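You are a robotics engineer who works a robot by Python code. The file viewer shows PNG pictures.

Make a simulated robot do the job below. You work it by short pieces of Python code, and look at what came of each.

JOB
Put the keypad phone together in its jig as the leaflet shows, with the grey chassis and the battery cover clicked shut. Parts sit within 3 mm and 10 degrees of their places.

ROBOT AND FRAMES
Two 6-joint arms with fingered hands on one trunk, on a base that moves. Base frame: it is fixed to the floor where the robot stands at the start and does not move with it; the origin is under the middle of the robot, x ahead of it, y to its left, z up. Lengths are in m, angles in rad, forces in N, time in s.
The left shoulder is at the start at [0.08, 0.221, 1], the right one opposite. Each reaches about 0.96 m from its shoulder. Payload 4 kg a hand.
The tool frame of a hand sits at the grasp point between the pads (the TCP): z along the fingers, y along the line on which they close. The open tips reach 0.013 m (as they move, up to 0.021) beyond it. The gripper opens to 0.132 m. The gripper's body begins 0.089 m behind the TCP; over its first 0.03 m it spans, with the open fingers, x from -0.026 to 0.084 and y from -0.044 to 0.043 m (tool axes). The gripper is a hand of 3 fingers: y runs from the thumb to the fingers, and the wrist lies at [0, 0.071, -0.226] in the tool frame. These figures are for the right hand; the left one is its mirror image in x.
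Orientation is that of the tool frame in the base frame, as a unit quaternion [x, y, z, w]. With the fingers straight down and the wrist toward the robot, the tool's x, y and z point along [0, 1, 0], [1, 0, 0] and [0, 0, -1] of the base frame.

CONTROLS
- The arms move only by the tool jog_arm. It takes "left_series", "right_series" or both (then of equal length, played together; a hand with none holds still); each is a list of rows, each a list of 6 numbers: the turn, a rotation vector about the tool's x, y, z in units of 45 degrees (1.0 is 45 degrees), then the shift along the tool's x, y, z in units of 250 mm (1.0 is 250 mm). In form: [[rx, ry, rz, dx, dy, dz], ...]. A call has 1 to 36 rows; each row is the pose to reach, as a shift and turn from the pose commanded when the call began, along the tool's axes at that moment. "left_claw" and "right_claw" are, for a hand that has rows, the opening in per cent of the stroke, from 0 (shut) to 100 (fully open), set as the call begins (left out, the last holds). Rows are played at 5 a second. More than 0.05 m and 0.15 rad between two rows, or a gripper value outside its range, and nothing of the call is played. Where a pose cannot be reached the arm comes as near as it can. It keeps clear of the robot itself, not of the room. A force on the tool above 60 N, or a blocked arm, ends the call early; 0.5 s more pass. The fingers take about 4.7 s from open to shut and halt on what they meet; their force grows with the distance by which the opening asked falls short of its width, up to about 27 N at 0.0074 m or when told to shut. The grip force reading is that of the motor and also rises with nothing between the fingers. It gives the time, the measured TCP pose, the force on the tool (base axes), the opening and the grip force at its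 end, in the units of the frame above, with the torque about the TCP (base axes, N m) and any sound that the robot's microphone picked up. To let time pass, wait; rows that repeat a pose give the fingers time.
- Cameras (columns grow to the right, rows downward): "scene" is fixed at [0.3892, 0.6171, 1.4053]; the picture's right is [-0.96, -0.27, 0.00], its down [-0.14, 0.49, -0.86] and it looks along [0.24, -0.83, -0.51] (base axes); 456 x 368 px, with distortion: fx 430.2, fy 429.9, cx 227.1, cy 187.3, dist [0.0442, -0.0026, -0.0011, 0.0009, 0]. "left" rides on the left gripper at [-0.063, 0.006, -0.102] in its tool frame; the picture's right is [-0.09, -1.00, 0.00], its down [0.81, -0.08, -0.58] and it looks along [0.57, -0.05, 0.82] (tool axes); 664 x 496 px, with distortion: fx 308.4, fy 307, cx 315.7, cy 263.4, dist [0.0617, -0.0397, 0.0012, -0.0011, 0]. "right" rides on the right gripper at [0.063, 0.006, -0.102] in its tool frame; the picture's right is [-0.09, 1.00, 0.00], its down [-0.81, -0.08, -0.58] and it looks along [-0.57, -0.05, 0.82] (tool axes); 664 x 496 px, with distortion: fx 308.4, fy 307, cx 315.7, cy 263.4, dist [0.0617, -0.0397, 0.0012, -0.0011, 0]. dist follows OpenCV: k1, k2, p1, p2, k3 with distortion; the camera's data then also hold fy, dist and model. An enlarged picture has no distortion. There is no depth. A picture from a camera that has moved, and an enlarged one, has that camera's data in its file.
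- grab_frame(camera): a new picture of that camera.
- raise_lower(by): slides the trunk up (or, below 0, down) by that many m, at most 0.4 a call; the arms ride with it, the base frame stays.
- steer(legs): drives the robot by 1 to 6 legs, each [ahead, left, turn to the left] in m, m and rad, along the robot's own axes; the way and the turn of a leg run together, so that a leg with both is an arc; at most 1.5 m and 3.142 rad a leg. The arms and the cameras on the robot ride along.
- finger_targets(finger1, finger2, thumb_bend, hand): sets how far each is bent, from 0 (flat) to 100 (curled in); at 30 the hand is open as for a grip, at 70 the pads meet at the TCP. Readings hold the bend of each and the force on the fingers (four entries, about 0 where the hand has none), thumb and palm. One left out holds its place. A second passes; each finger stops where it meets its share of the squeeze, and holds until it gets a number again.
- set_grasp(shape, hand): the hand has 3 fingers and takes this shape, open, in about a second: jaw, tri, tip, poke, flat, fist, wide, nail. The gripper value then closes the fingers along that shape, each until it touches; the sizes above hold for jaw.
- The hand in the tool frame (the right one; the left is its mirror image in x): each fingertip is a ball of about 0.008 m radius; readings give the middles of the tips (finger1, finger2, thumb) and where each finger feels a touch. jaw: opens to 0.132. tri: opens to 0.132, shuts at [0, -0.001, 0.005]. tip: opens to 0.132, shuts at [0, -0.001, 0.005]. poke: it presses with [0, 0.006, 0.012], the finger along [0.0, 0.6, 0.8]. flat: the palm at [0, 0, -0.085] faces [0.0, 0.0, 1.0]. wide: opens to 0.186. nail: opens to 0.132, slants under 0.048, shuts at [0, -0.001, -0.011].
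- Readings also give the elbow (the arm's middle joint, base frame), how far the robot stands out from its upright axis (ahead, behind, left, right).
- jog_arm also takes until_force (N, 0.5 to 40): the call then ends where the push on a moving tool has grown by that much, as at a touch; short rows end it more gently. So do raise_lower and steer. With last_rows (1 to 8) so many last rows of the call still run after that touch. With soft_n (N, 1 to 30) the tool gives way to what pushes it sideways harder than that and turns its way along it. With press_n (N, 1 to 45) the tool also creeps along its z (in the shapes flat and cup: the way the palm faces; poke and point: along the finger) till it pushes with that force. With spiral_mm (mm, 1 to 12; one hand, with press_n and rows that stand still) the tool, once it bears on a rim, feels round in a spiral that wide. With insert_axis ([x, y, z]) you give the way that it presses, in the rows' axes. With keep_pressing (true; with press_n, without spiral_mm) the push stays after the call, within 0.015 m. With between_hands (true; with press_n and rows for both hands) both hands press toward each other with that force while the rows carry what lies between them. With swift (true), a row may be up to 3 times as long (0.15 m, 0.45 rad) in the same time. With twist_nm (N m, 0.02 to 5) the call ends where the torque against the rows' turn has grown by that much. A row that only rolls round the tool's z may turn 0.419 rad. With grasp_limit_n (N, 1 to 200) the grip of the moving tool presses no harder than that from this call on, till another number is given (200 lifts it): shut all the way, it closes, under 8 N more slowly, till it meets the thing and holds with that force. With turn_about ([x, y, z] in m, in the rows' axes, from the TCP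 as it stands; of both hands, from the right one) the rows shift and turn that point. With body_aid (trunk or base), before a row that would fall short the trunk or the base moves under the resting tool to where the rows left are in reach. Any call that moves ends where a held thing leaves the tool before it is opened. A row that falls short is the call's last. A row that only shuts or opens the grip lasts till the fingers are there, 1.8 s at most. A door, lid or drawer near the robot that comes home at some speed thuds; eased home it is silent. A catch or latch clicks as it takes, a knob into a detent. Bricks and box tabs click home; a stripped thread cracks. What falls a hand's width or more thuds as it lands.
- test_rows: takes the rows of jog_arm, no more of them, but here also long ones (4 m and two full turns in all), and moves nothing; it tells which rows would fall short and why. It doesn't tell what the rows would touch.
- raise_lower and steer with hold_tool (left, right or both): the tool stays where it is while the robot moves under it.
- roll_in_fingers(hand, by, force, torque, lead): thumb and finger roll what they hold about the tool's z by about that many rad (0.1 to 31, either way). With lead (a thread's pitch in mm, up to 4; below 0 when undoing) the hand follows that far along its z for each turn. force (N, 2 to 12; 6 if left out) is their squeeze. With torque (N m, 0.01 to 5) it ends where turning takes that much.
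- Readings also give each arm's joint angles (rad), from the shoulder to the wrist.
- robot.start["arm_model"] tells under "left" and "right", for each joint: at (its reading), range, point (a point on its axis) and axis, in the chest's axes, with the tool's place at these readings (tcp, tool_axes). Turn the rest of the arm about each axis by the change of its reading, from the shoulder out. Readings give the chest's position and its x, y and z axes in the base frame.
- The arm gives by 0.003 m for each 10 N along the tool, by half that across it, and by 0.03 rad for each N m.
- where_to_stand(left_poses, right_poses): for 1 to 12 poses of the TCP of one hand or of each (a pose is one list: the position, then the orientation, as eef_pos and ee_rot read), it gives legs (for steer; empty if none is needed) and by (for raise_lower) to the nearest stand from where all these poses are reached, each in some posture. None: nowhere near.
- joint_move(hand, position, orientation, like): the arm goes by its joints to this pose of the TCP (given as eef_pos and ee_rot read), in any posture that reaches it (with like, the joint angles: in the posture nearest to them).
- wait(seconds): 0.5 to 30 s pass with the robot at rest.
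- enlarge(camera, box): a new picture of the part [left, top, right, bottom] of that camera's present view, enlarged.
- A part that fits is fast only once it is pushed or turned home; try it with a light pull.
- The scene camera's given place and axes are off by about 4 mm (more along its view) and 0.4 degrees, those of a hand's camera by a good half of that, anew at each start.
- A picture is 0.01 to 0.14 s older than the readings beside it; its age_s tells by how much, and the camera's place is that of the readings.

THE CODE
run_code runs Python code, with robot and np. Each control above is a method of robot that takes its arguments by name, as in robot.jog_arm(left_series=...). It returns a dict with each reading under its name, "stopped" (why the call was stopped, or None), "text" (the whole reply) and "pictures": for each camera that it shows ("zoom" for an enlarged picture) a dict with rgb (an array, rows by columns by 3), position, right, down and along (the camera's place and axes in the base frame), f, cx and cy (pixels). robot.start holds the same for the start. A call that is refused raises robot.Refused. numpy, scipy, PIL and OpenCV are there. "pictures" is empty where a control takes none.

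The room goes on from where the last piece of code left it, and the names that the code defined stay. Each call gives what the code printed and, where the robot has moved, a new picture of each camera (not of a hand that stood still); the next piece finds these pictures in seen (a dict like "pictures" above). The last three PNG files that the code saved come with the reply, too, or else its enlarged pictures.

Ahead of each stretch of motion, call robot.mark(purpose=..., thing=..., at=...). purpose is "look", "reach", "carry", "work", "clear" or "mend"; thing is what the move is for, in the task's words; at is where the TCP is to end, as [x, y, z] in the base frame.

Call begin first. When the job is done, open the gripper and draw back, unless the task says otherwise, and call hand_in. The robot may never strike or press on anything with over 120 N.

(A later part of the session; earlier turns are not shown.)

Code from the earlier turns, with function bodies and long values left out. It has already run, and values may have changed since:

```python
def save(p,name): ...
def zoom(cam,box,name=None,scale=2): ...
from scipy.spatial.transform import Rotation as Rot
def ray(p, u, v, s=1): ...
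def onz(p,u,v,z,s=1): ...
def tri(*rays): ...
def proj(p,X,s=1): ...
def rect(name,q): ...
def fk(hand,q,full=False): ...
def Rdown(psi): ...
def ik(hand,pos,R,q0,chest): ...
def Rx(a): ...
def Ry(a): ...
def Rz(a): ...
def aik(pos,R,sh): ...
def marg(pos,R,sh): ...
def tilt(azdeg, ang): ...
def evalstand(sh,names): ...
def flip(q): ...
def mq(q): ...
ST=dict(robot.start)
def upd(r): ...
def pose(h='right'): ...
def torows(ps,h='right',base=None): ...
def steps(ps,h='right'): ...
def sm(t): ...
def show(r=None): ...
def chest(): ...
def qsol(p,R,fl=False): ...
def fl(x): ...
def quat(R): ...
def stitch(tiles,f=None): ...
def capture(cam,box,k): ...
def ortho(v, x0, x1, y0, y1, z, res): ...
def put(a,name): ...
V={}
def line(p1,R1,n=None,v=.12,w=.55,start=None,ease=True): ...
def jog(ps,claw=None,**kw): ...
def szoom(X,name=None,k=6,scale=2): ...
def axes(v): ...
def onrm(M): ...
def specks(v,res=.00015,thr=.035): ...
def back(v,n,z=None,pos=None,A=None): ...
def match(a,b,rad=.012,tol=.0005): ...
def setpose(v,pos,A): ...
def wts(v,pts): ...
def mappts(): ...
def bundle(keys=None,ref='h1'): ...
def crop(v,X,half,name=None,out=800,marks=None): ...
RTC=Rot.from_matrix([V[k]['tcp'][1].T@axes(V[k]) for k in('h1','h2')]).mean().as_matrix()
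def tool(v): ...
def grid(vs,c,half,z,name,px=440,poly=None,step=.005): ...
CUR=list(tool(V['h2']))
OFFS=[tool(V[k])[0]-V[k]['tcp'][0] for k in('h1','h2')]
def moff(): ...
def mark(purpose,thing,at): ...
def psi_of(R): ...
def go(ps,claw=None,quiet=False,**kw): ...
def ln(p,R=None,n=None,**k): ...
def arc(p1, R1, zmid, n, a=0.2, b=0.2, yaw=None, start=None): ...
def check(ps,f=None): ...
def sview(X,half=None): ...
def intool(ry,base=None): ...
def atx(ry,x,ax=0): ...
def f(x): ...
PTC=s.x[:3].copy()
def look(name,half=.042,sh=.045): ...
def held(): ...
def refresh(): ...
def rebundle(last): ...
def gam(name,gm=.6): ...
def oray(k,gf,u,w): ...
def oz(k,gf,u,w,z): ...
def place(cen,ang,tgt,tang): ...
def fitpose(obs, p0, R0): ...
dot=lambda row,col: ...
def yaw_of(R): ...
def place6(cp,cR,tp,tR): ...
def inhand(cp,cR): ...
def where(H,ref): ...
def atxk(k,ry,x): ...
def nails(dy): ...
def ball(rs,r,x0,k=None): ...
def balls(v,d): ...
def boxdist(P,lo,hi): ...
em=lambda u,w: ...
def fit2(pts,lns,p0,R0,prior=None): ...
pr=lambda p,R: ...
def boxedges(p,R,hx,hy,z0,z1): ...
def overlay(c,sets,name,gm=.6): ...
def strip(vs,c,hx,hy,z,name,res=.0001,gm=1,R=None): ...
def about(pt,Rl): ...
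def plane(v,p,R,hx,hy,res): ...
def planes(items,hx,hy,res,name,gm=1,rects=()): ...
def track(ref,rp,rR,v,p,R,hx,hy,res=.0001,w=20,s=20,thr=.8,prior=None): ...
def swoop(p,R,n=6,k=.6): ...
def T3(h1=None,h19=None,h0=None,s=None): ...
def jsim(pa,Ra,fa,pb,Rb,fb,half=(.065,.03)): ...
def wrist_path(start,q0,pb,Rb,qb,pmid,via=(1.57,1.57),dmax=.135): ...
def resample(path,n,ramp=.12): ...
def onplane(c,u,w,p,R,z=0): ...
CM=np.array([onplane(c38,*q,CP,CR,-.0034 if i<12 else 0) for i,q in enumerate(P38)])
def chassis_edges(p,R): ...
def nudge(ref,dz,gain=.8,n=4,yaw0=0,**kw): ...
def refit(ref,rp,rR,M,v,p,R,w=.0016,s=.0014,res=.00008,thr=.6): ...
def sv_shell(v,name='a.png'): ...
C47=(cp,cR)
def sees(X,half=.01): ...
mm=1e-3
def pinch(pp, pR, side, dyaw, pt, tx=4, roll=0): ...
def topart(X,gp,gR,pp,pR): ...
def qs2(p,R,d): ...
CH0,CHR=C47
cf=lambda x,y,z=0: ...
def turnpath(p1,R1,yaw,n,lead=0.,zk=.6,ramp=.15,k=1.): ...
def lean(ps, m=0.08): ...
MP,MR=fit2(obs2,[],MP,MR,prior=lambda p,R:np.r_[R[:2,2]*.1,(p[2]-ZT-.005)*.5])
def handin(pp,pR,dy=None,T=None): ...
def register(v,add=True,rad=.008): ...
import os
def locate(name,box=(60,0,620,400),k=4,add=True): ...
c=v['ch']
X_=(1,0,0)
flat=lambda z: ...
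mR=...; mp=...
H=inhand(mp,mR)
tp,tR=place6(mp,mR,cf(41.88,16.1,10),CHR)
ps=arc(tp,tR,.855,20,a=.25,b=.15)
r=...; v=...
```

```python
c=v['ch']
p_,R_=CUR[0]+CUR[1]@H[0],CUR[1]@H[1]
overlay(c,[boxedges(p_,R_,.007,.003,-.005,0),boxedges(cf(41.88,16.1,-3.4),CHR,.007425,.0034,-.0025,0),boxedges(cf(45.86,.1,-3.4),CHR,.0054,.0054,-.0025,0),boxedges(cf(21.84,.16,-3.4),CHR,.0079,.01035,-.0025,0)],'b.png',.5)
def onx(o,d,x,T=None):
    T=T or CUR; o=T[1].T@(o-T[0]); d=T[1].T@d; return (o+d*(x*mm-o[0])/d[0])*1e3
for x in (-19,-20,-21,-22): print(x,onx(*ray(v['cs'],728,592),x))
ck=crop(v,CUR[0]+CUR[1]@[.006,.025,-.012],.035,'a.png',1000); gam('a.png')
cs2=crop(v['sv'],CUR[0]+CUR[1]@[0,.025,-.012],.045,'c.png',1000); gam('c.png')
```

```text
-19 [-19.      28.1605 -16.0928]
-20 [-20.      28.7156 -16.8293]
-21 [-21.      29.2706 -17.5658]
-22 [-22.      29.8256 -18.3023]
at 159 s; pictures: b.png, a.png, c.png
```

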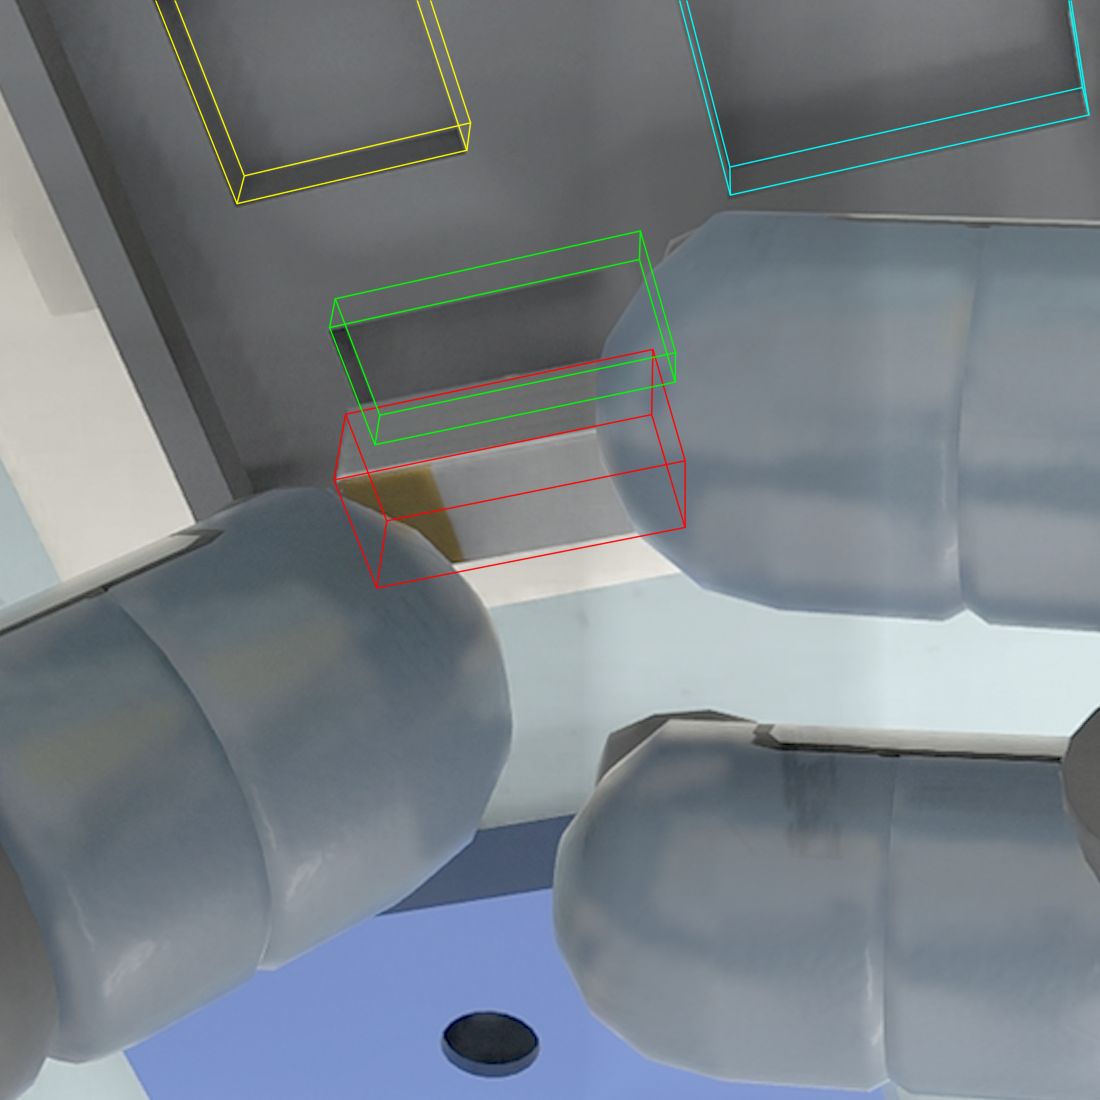

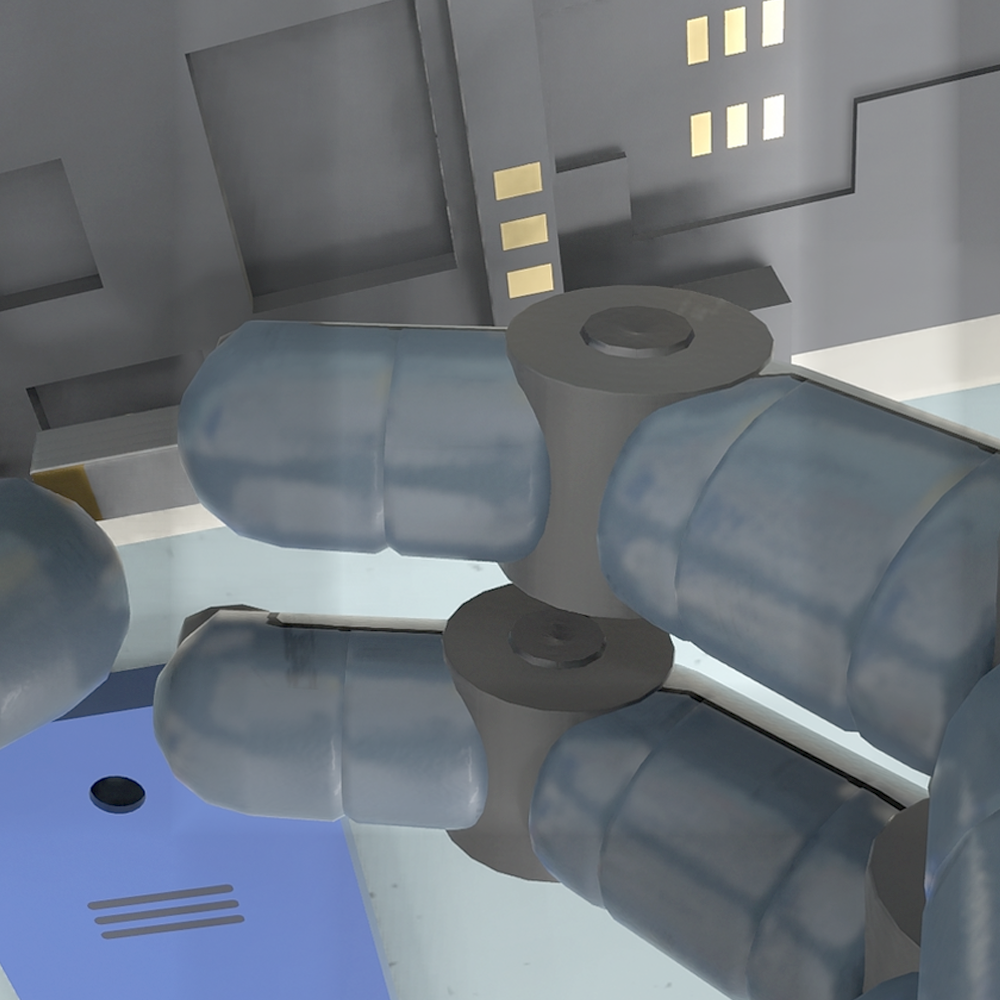

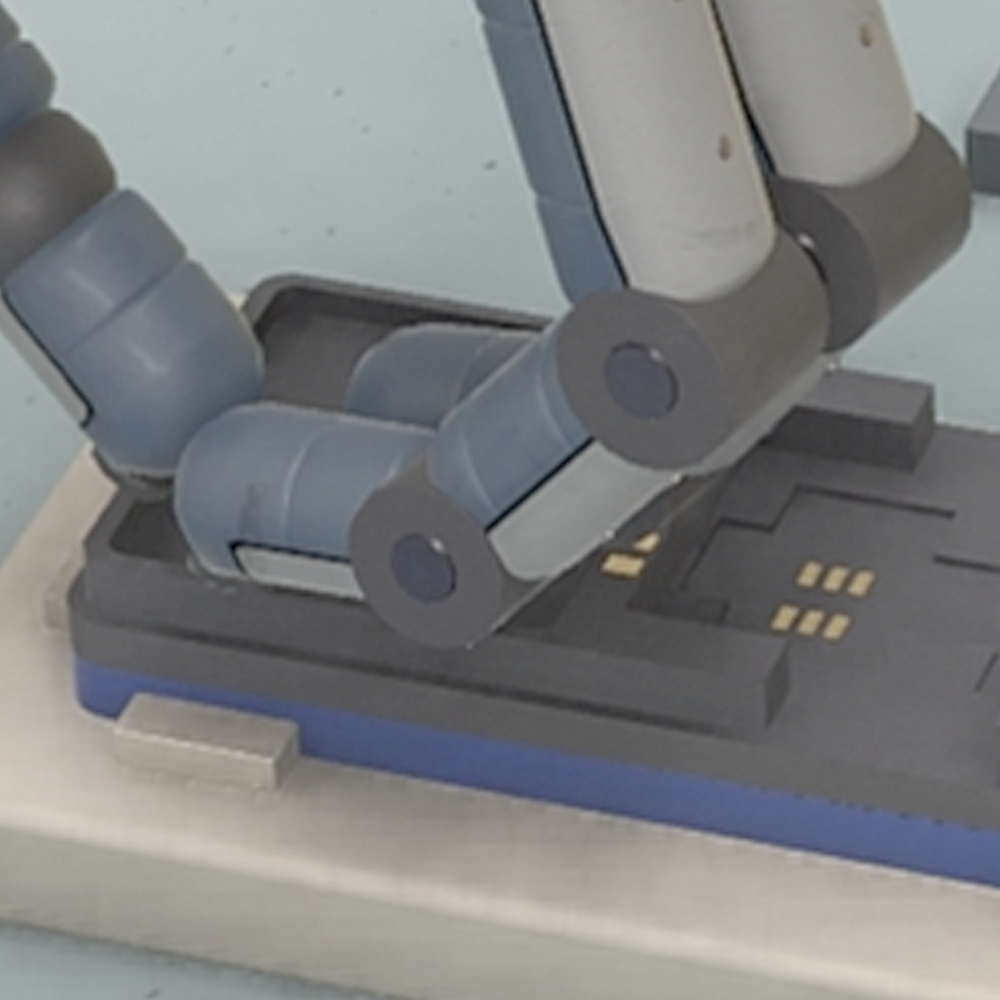

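```python
def close(v,X,half,name,out=1000,gm=.5):
    u,w=proj(seen['right'],np.array(X)-CUR[0]+pose()[0])[0] if False else (None,None)
    d=RTC.T@(CUR[1].T@(np.array(X)-CUR[0])-PTC); u,w=315.7+308.4*d[0]/d[2],263.4+307*d[1]/d[2]; h=half*308/d[2]+3
    z=capture('right',[int(u-max(h,55)),int(w-max(h,41)),int(u+max(h,55)),int(w+max(h,41))],6); setpose(z,v['position'],axes(v))
    c=crop(z,np.array(X),half,name,out)
    if name: gam(name,gm)
    return c
c=close(v,p_,.011,'a.png')
```

```text
at 159 s; pictures: a.png
```

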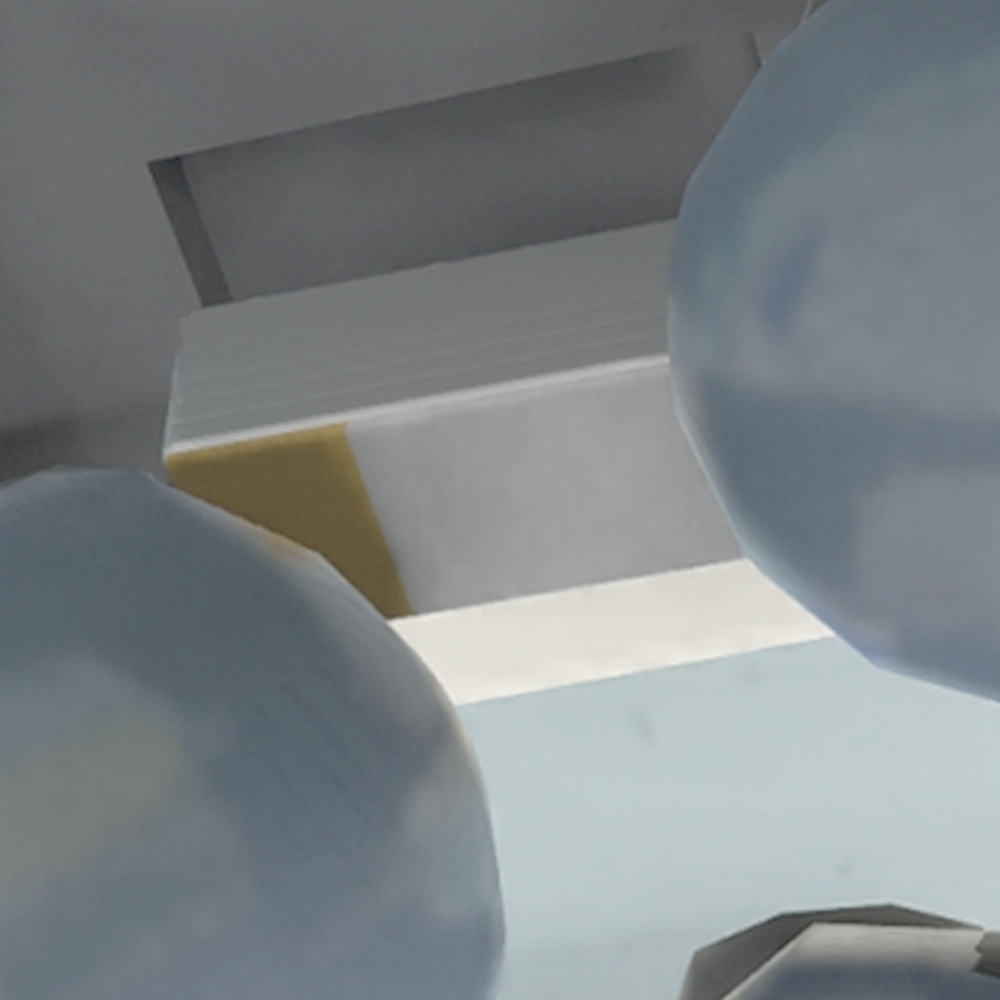

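```python
c51=crop(V['h51'],mp,.011,'b.png',1000); gam('b.png',.5)
def softprior(p0,R0,sp=.3,sr=4): return lambda p,R:np.r_[(p-p0)/(sp*mm),np.degrees(Rot.from_matrix(R@R0.T).as_rotvec())/sr]*.03*mm
P=lambda *a:tuple(np.array(a)*mm)
p2,R2=fit2([(P(6.92,-2.92,-.05),ray(c,162,453)),(P(6.9,-2.9,-4.9),ray(c,184,312)),(P(2.9,-2.92,-.05),ray(c,344,419)),(P(2.9,2.9,-.05),ray(c,413,615))],[(P(0,-2.92,-.05),X_,ray(c,665,357)),(P(0,-2.9,-4.9),X_,ray(c,678,219)),(P(0,-2.9,-4.9),X_,ray(c,235,300)),(P(0,2.9,-.05),X_,ray(c,745,559))],p_,R_,prior=softprior(p_,R_))
print((p2-p_)@CHR*1e3,np.degrees(Rot.from_matrix(R_.T@R2).as_rotvec()))
overlay(c51,[boxedges(mp,mR,.00692,.00291,-.0049,-.00005)],'b.png',.5)
overlay(c,[boxedges(p2,R2,.00692,.00291,-.0049,-.00005),boxedges(cf(41.88,16.1,-3.4),CHR,.007425,.0034,-.0025,0)],'a.png',.5)
C52=refit(V['h47'],*C47,CM,v,*C47)
```

```text
pose [ 0.698  -0.1106  0.8433] yaw -2.49 normal [-0.0004  0.0763  0.9971] res [0.07 0.02 0.05 0.01] [ 0.05  0.    0.05 -0.04 -0.02 -0.03  0.04 -0.03  0.   -0.01] sd [0.11 0.21 0.32 0.53 0.62 0.47]
[-0.2245 -0.2791  0.3513] [-4.6413  0.326  -1.3071]
refit n 14 res 0.024 off [-0.07  0.1  12.5 ] yaw 0.33 [-0.0041  0.0015  1.    ]
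at 159 s; pictures: b.png, a.png
```

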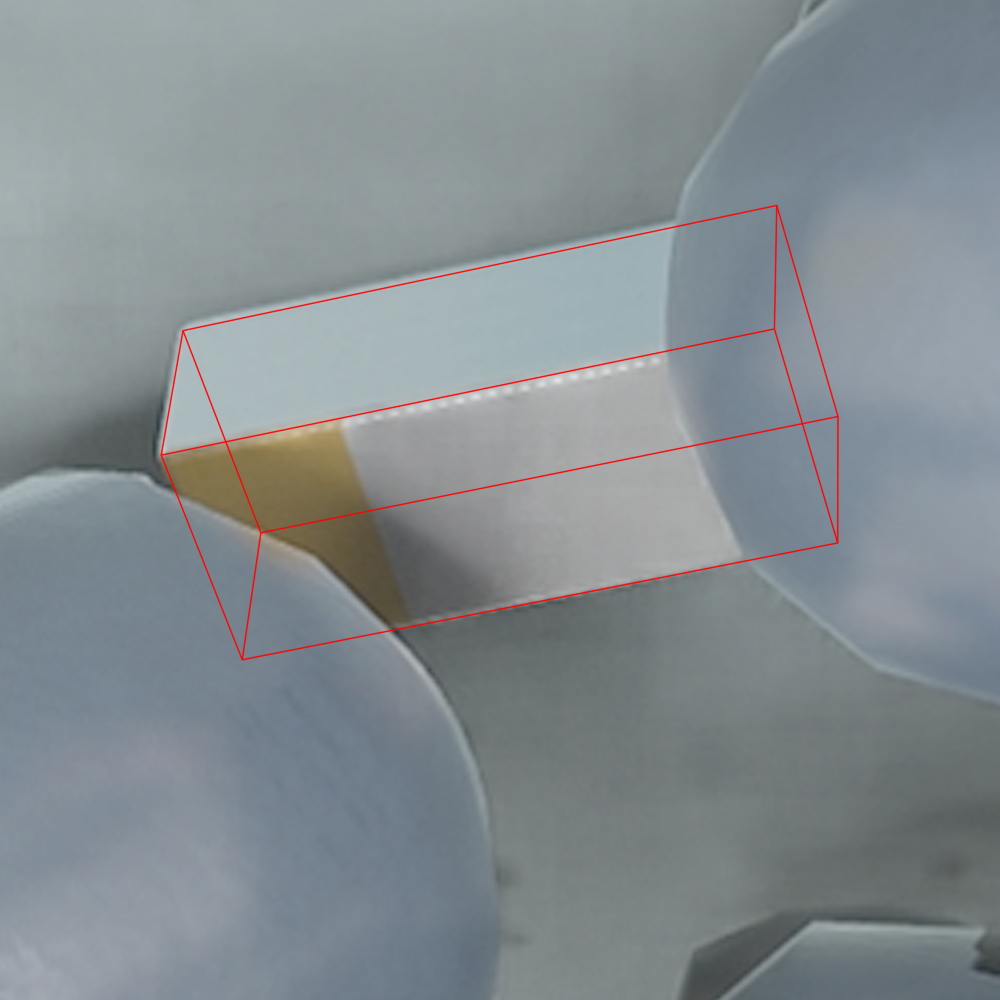

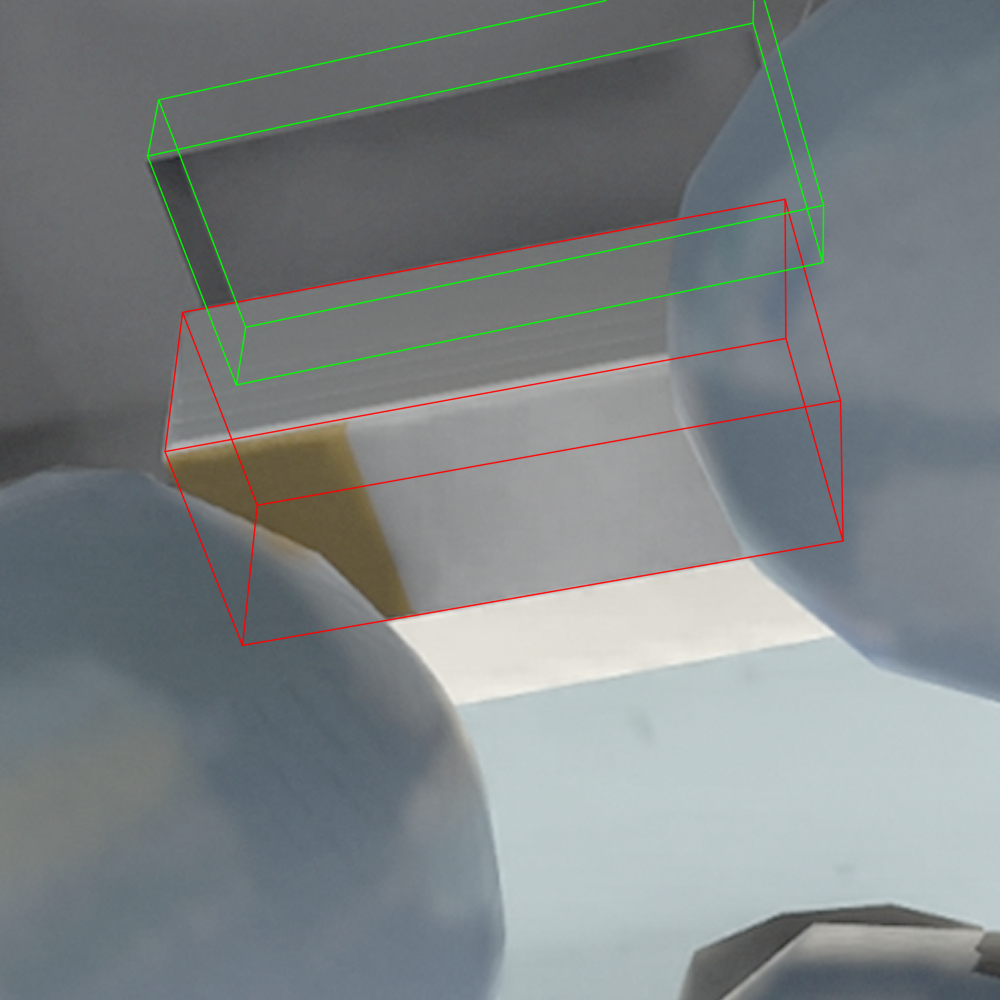

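```python
Rm=R_@Rot.from_rotvec(np.radians([-3.3,0.1,-1.2])).as_matrix(); pm=p_+CHR@np.array(P(-.06,-.05,.1))
H=inhand(pm,Rm); MT=cf(41.88,16.15)
tp,tR=place6(pm,Rm,MT+[0,0,.0028],CHR)
ps=swoop(tp,tR,5)
go(ps); v=look('h53',.025,.025); pm,Rm=where(H,MT); print('bottom',(pm-Rm[:,2]*.005-MT)@CHR*1e3)
c=close(v,pm,.011,None); overlay(c,[boxedges(pm,Rm,.00692,.00291,-.0049,-.00005),boxedges(cf(41.88,16.15,-3.4),CHR,.007425,.0034,-.0025,0)],'b.png',.5); handin(CH0,CHR)
```

```text
t 161.3 stop None pos [ 0.704  -0.1038  0.8325] psi 170.0 z [ 0.0703  0.1425 -0.9873] F [0.8, -0.9, -0.1] w 0.0019 gf 2.7 [3.0, 0.0, 0.0, 0.0, 3.2, 0.0]
   q [-0.503, -0.14, 0.0, 1.96, -0.372, -1.155, -2.379] chest [0.2522, -0.0592, 1.3809] tips [[0.0125, 0.0109, -0.0099], [-0.0118, 0.0068, -0.0117], [0.0004, -0.0104, -0.0117]]
   >> right_touch: [[0.0073, 0.0059, -0.0016], -, [0.0042, -0.0085, -0.0014]]
h53 (114, 134, 0.024) tool [ 0.7    -0.1039  0.8327] psi 169.94 z [ 0.074   0.1429 -0.987 ] vs aim mm [ 0.65  0.23 -0.47] vs reading [-4.  -0.1  0.2]
part off mm [0.65 0.25 2.34] yaw off 0.43 normal [-0.0038  0.0035  1.    ]
bottom [ 0.6639  0.2345 -2.6573]
balls [[29.9, 10.6, 7.1], [32.3, 34.1, 11.6], [52.0, 18.8, 11.6]] f1 [[36.8, 15.4, 1.1], [35.4, 6.0, -0.4]] f2 [[37.8, 29.5, 4.1], [39.2, 38.9, 5.5]] th [[49.6, 15.9, 0.9], [51.0, 25.3, 2.4]]
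at 161 s; pictures: scene, right, a.png, b.png
```

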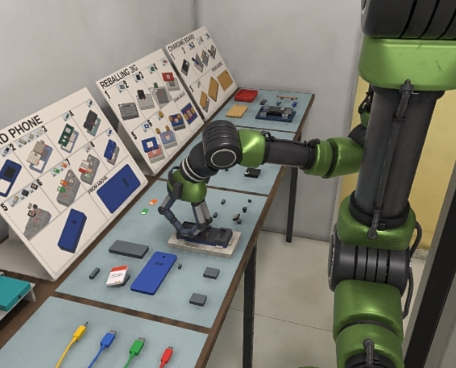

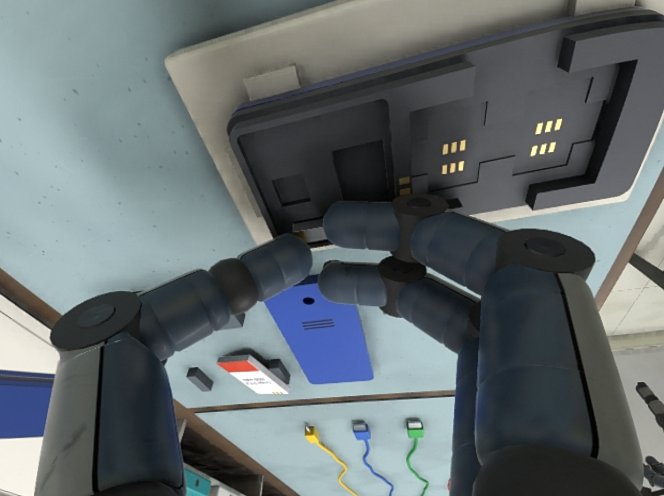

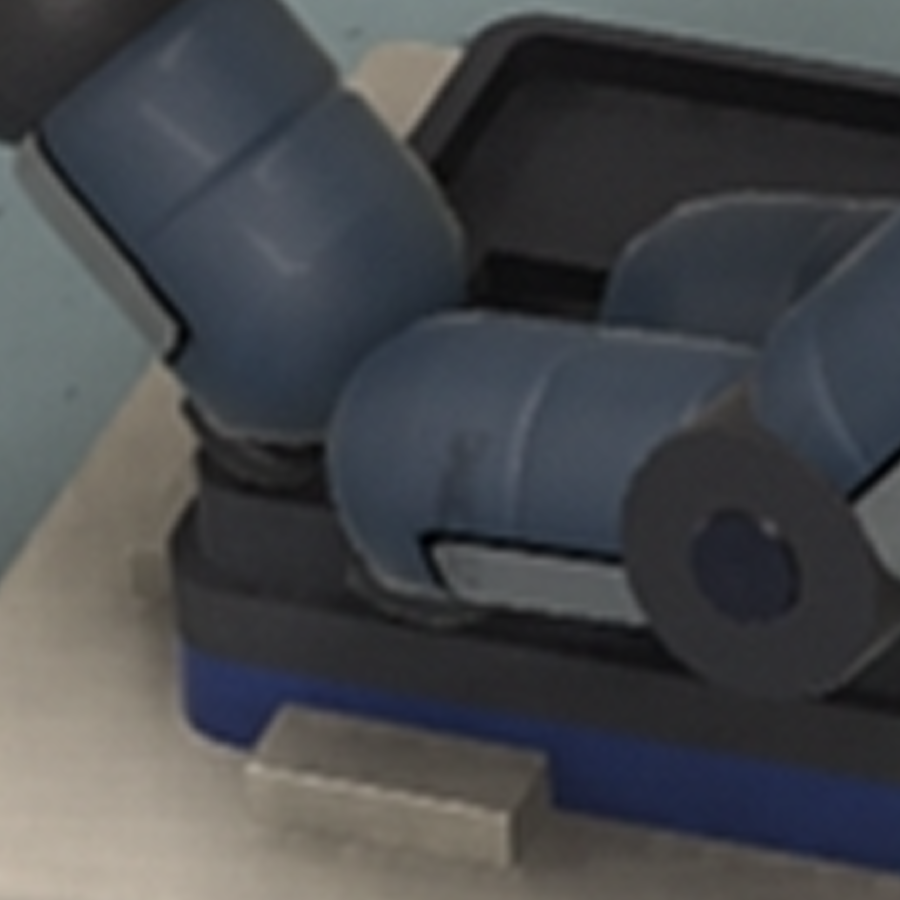

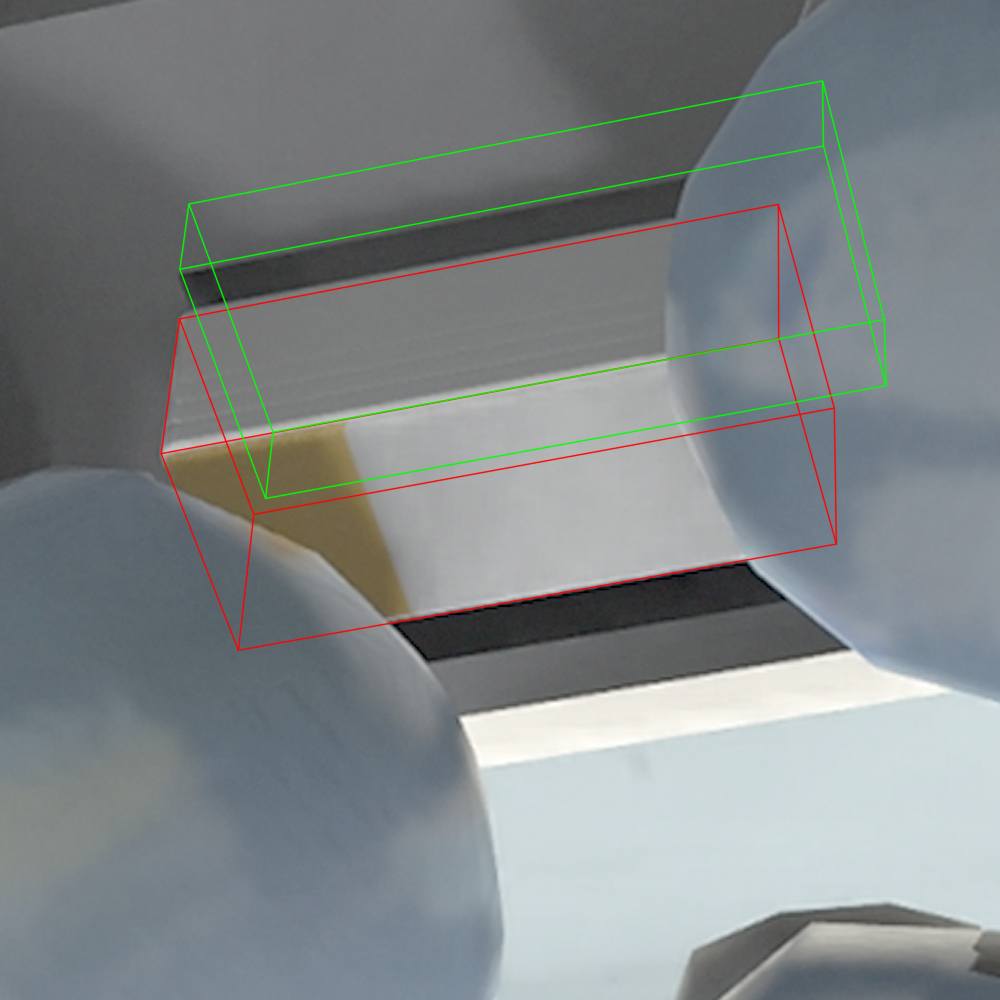

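```python
nudge(MT,.0021,gain=.8,n=2,yaw0=.32,quiet=True); v=locate('h54'); pm,Rm=where(H,MT); e=(pm-Rm[:,2]*.005-MT)@CHR*1e3; print(e)
if max(abs(e[:2]))<.3:
    nudge(MT,.0007,gain=.5,n=3,yaw0=.32); v=locate('h55'); pm,Rm=where(H,MT)
c=close(v,pm,.011,None); overlay(c,[boxedges(pm,Rm,.00692,.00291,-.0049,-.00005),boxedges(cf(41.88,16.15,-3.4),CHR,.007425,.0034,-.0025,0)],'b.png',.5)
```

```text
h54 (127, 139, 0.026) tool [ 0.7001 -0.1039  0.8327] psi 169.94 z [ 0.0742  0.143  -0.9869] vs aim mm [0.59 0.23 0.33] vs reading [-4.  -0.1  0.1]
part off mm [0.72 0.3  2.43] yaw off 0.43 normal [-0.004   0.0034  1.    ]
[ 0.7311  0.28   -2.5717]
at 162 s; pictures: scene, b.png
```

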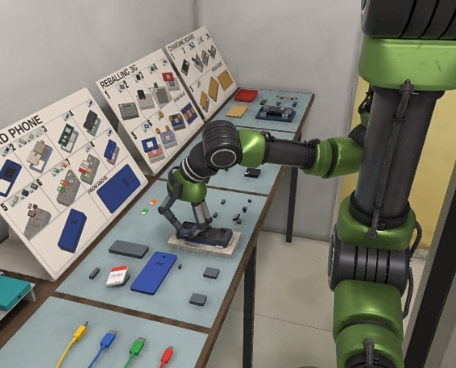

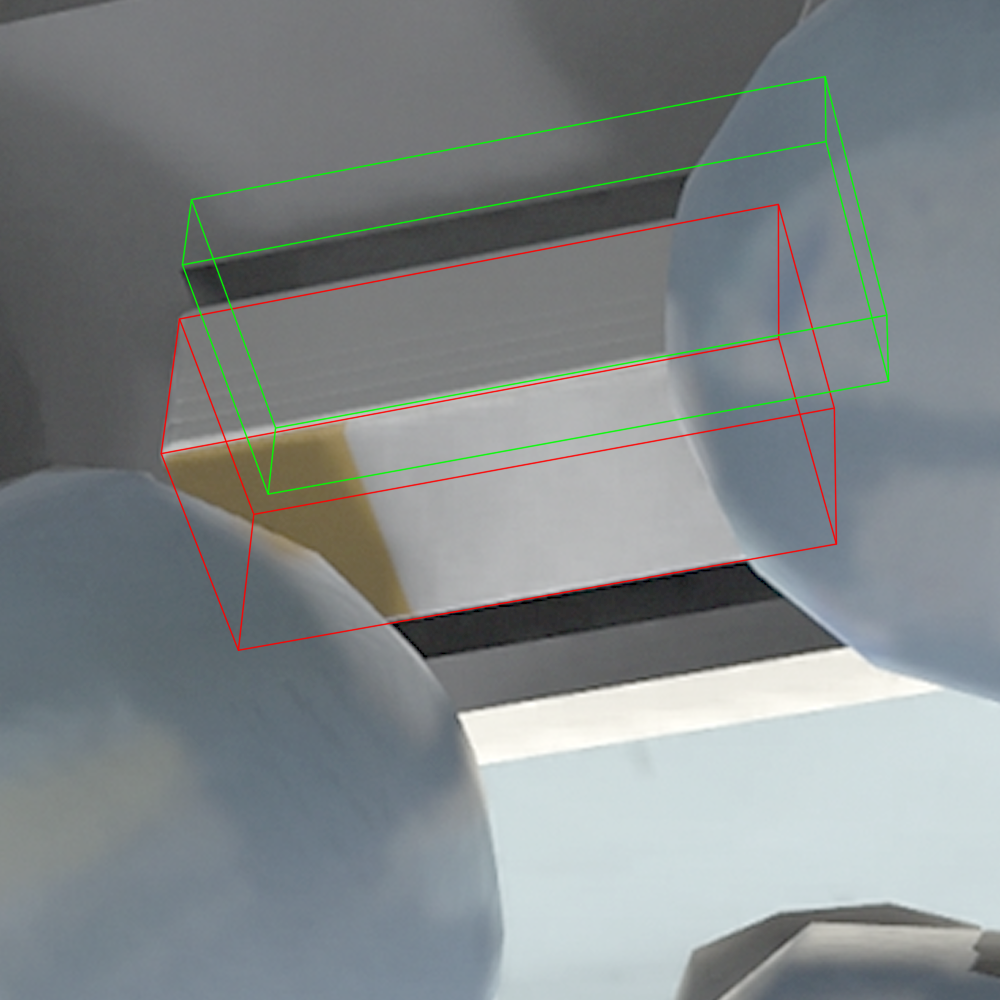

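```python
go(swoop(CUR[0]+np.array(P(-.3,-.1,-.5)),CUR[1],3)); v=locate('h55'); pm,Rm=where(H,MT); e=(pm-Rm[:,2]*.005-MT)@CHR*1e3; print(e)
c=close(v,pm,.011,None); overlay(c,[boxedges(pm,Rm,.00692,.00291,-.0049,-.00005),boxedges(cf(41.88,16.15,-3.4),CHR,.007425,.0034,-.0025,0)],'b.png',.5)
```

```text
t 162.5 stop None pos [ 0.7014 -0.1035  0.8317] psi 170.0 z [ 0.0703  0.1425 -0.9873] F [-0.5, -0.1, 0.8] w 0.0019 gf 3.0 [2.9, 0.0, 0.1, 0.1, 3.2, 0.0]
   q [-0.504, -0.141, 0.0, 1.96, -0.374, -1.154, -2.377] chest [0.2522, -0.0592, 1.3809] tips [[0.0125, 0.0109, -0.0099], [-0.0118, 0.0068, -0.0117], [0.0004, -0.0104, -0.0117]]
   >> right_touch: [[0.0069, 0.0061, -0.0017], -, [0.005, -0.0081, -0.0022]]
h55 (122, 133, 0.024) tool [ 0.699  -0.1039  0.8322] psi 169.95 z [ 0.0741  0.1429 -0.987 ] vs aim mm [-0.76  0.06 -0.05] vs reading [-2.4 -0.4  0.5]
part off mm [-0.34  0.23  1.88] yaw off 0.44 normal [-0.0039  0.0036  1.    ]
[-0.3338  0.2204 -3.1203]
at 163 s; pictures: scene, b.png
```

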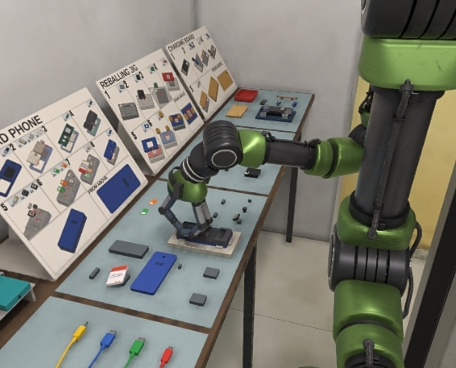

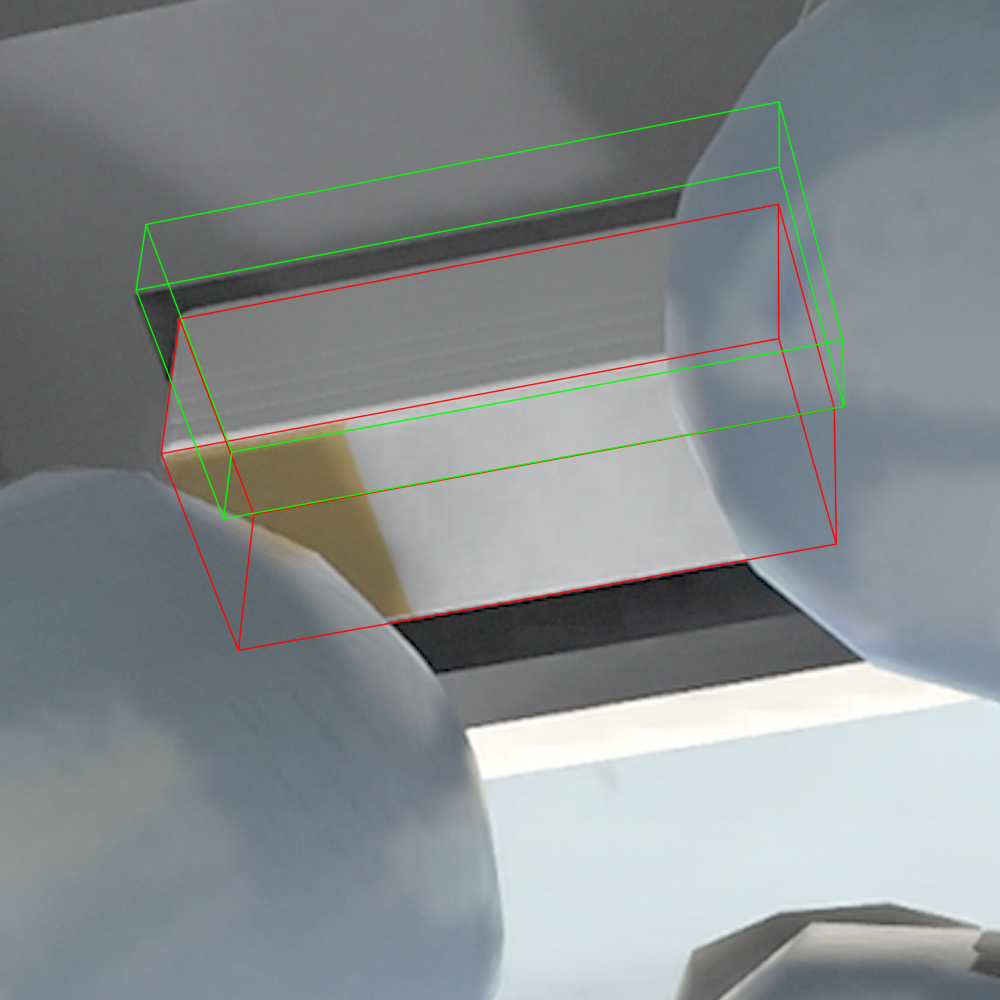

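```python
go(swoop(CUR[0]+np.array(P(.2,-.05,-1.3)),CUR[1],3)); v=locate('h56'); pm,Rm=where(H,MT); e=(pm-Rm[:,2]*.005-MT)@CHR*1e3; print(e)
c=close(v,pm,.011,None); overlay(c,[boxedges(pm,Rm,.00692,.00291,-.0049,-.00005),boxedges(cf(41.88,16.15,-3.4),CHR,.007425,.0034,-.0025,0)],'b.png',.5)
```

```text
t 163.3 stop None pos [ 0.703  -0.1021  0.8311] psi 170.0 z [ 0.0703  0.1425 -0.9873] F [-0.9, -0.2, 1.1] w 0.0019 gf 2.8 [3.4, 0.1, 0.0, 0.1, 3.4, 0.0]
   q [-0.504, -0.141, 0.0, 1.958, -0.374, -1.154, -2.375] chest [0.2522, -0.0592, 1.3809] tips [[0.0125, 0.0109, -0.0099], [-0.0118, 0.0068, -0.0117], [0.0004, -0.0104, -0.0117]]
   >> right_touch: [[0.0071, 0.0061, -0.0019], -, [0.0054, -0.0082, -0.0019]]
h56 (128, 132, 0.024) tool [ 0.6989 -0.1037  0.8317] psi 169.95 z [ 0.074   0.1428 -0.987 ] vs aim mm [-0.31  0.32  0.82] vs reading [-4.1 -1.6  0.6]
part off mm [-0.46  0.5   1.4 ] yaw off 0.44 normal [-0.0039  0.0037  1.    ]
[-0.449   0.4886 -3.6025]
at 163 s; pictures: scene, b.png
```

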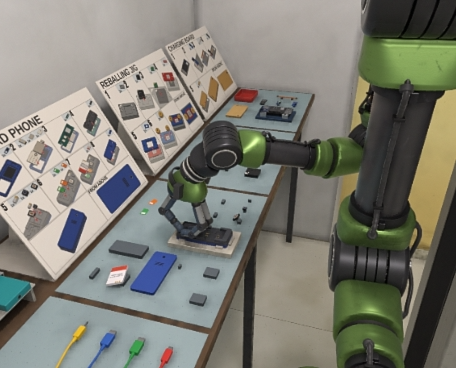

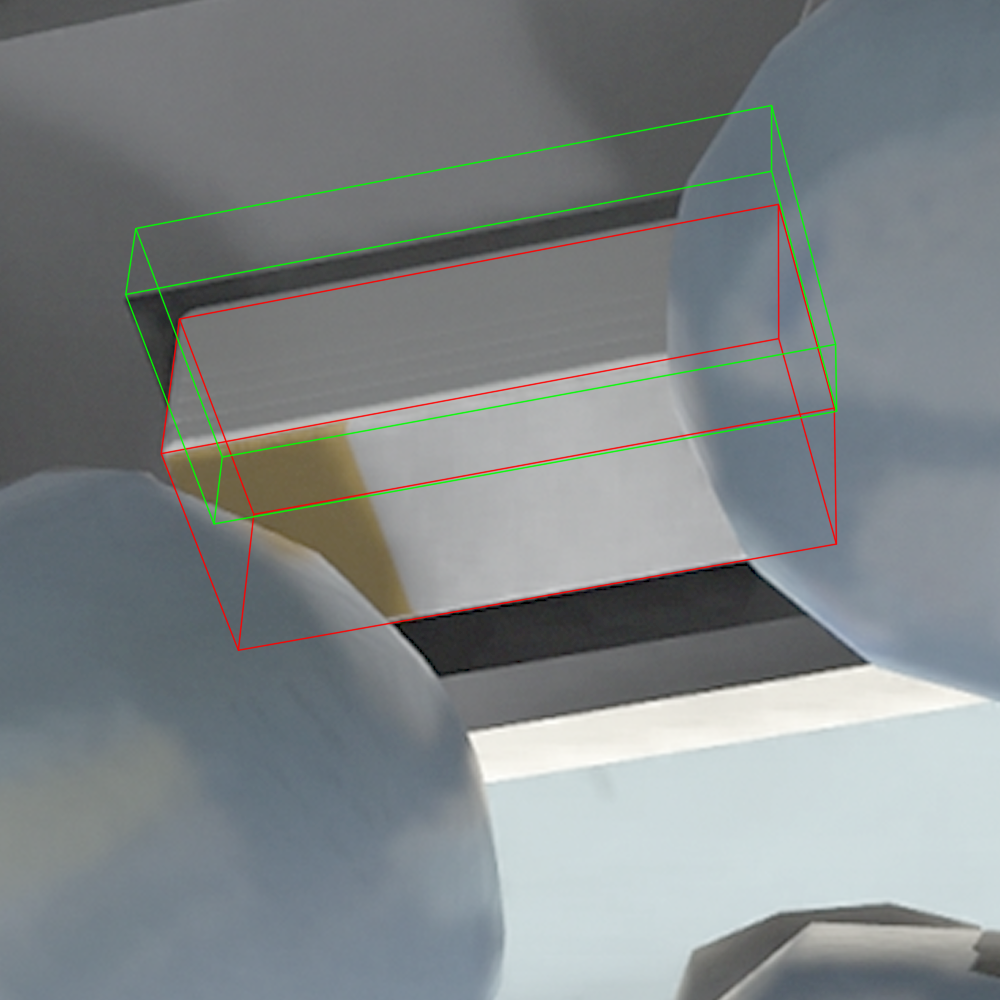

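```python
ps=swoop(CUR[0]+np.array(P(.5,-.45,0)),CUR[1],2)
go(ps+ps[-1:]); v=locate('h57'); pm,Rm=where(H,MT); e=(pm-Rm[:,2]*.005-MT)@CHR*1e3; print(e)
c=close(v,pm,.011,None); overlay(c,[boxedges(pm,Rm,.00692,.00291,-.0049,-.00005),boxedges(cf(41.88,16.15,-3.4),CHR,.007425,.0034,-.0025,0)],'b.png',.5)
```

```text
t 164.0 stop None pos [ 0.7033 -0.1025  0.831 ] psi 170.0 z [ 0.073   0.1424 -0.9871] F [0.4, 0.9, 0.9] w 0.0019 gf 2.9 [3.4, 0.0, 0.1, 0.0, 4.2, 0.0]
   q [-0.503, -0.141, 0.0, 1.958, -0.372, -1.152, -2.377] chest [0.2522, -0.0591, 1.3809] tips [[0.0125, 0.0109, -0.0099], [-0.0118, 0.0068, -0.0117], [0.0004, -0.0104, -0.0117]]
   >> right_touch: [[0.0059, 0.0058, -0.0019], -, [0.0043, -0.0078, -0.0024]]
h57 (120, 131, 0.023) tool [ 0.6993 -0.104   0.8316] psi 169.94 z [ 0.0746  0.1434 -0.9868] vs aim mm [-0.1   0.1  -0.11] vs reading [-4.  -1.5  0.6]
part off mm [-0.06  0.15  1.29] yaw off 0.43 normal [-0.0045  0.003   1.    ]
[-0.0489  0.1447 -3.7144]
at 164 s; pictures: scene, b.png
```

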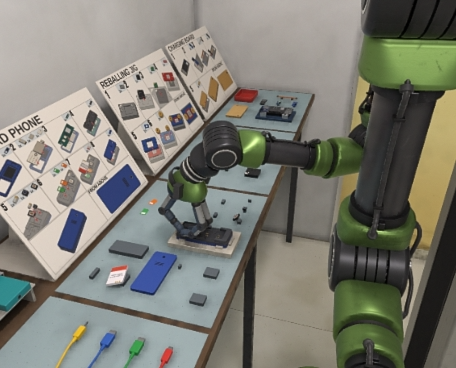

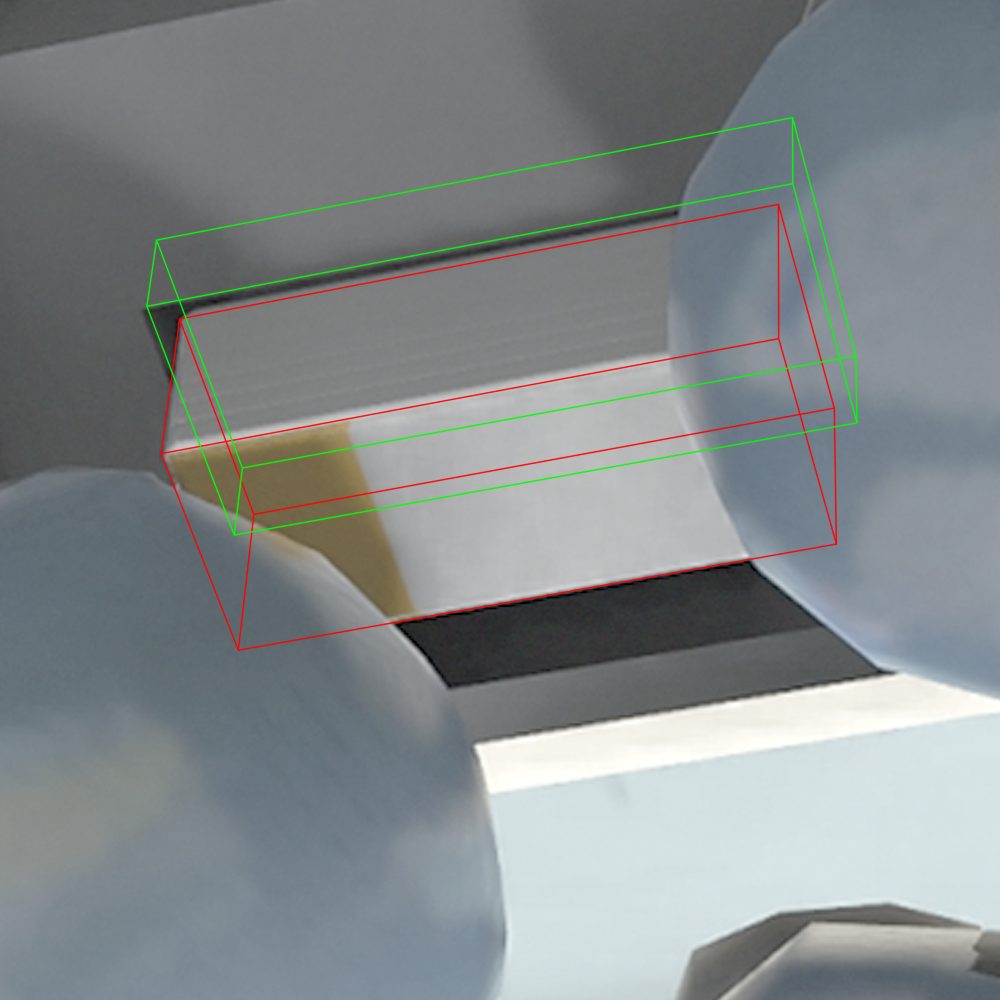

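```python
mark('clear','vibration motor',CUR[0]+[0,0,.02])
go([tuple(CUR)]*2+ln(CUR[0]+[0,0,.02],None,n=5),claw=9.3); v=locate('h58')
c=close(v,cf(41.88,16.15,-2),.014,None); overlay(c,[boxedges(cf(41.88,16.15,-.9),CHR,.00692,.00291,-.0049,-.00005),boxedges(cf(41.88,16.15,-3.4),CHR,.007425,.0034,0,0)],'b.png',.5)
cs=crop(sview(cf(41.88,16.15)),cf(41.88,16.15),.025,'a.png',800); gam('a.png')
```

```text
t 166.5 stop None pos [ 0.7042 -0.104   0.8492] psi 170.0 z [ 0.0702  0.1426 -0.9873] F [0.3, 1.0, -1.1] w 0.0123 gf 0.1 [0.1, 0.0, 0.0, 0.1, 0.0, 0.0]
   q [-0.501, -0.133, 0.0, 2.005, -0.363, -1.204, -2.4] chest [0.2522, -0.0592, 1.3809] tips [[0.0124, 0.0146, -0.0115], [-0.0123, 0.014, -0.0112], [0.0003, -0.0158, -0.0118]]
h58 (138, 158, 0.02) tool [ 0.6995 -0.1045  0.8504] psi 169.95 z [ 0.0741  0.1432 -0.9869] vs aim mm [ 0.27 -0.47 -1.16] vs reading [-4.7 -0.5  1.2]
at 166 s; pictures: scene, right, b.png, a.png
```

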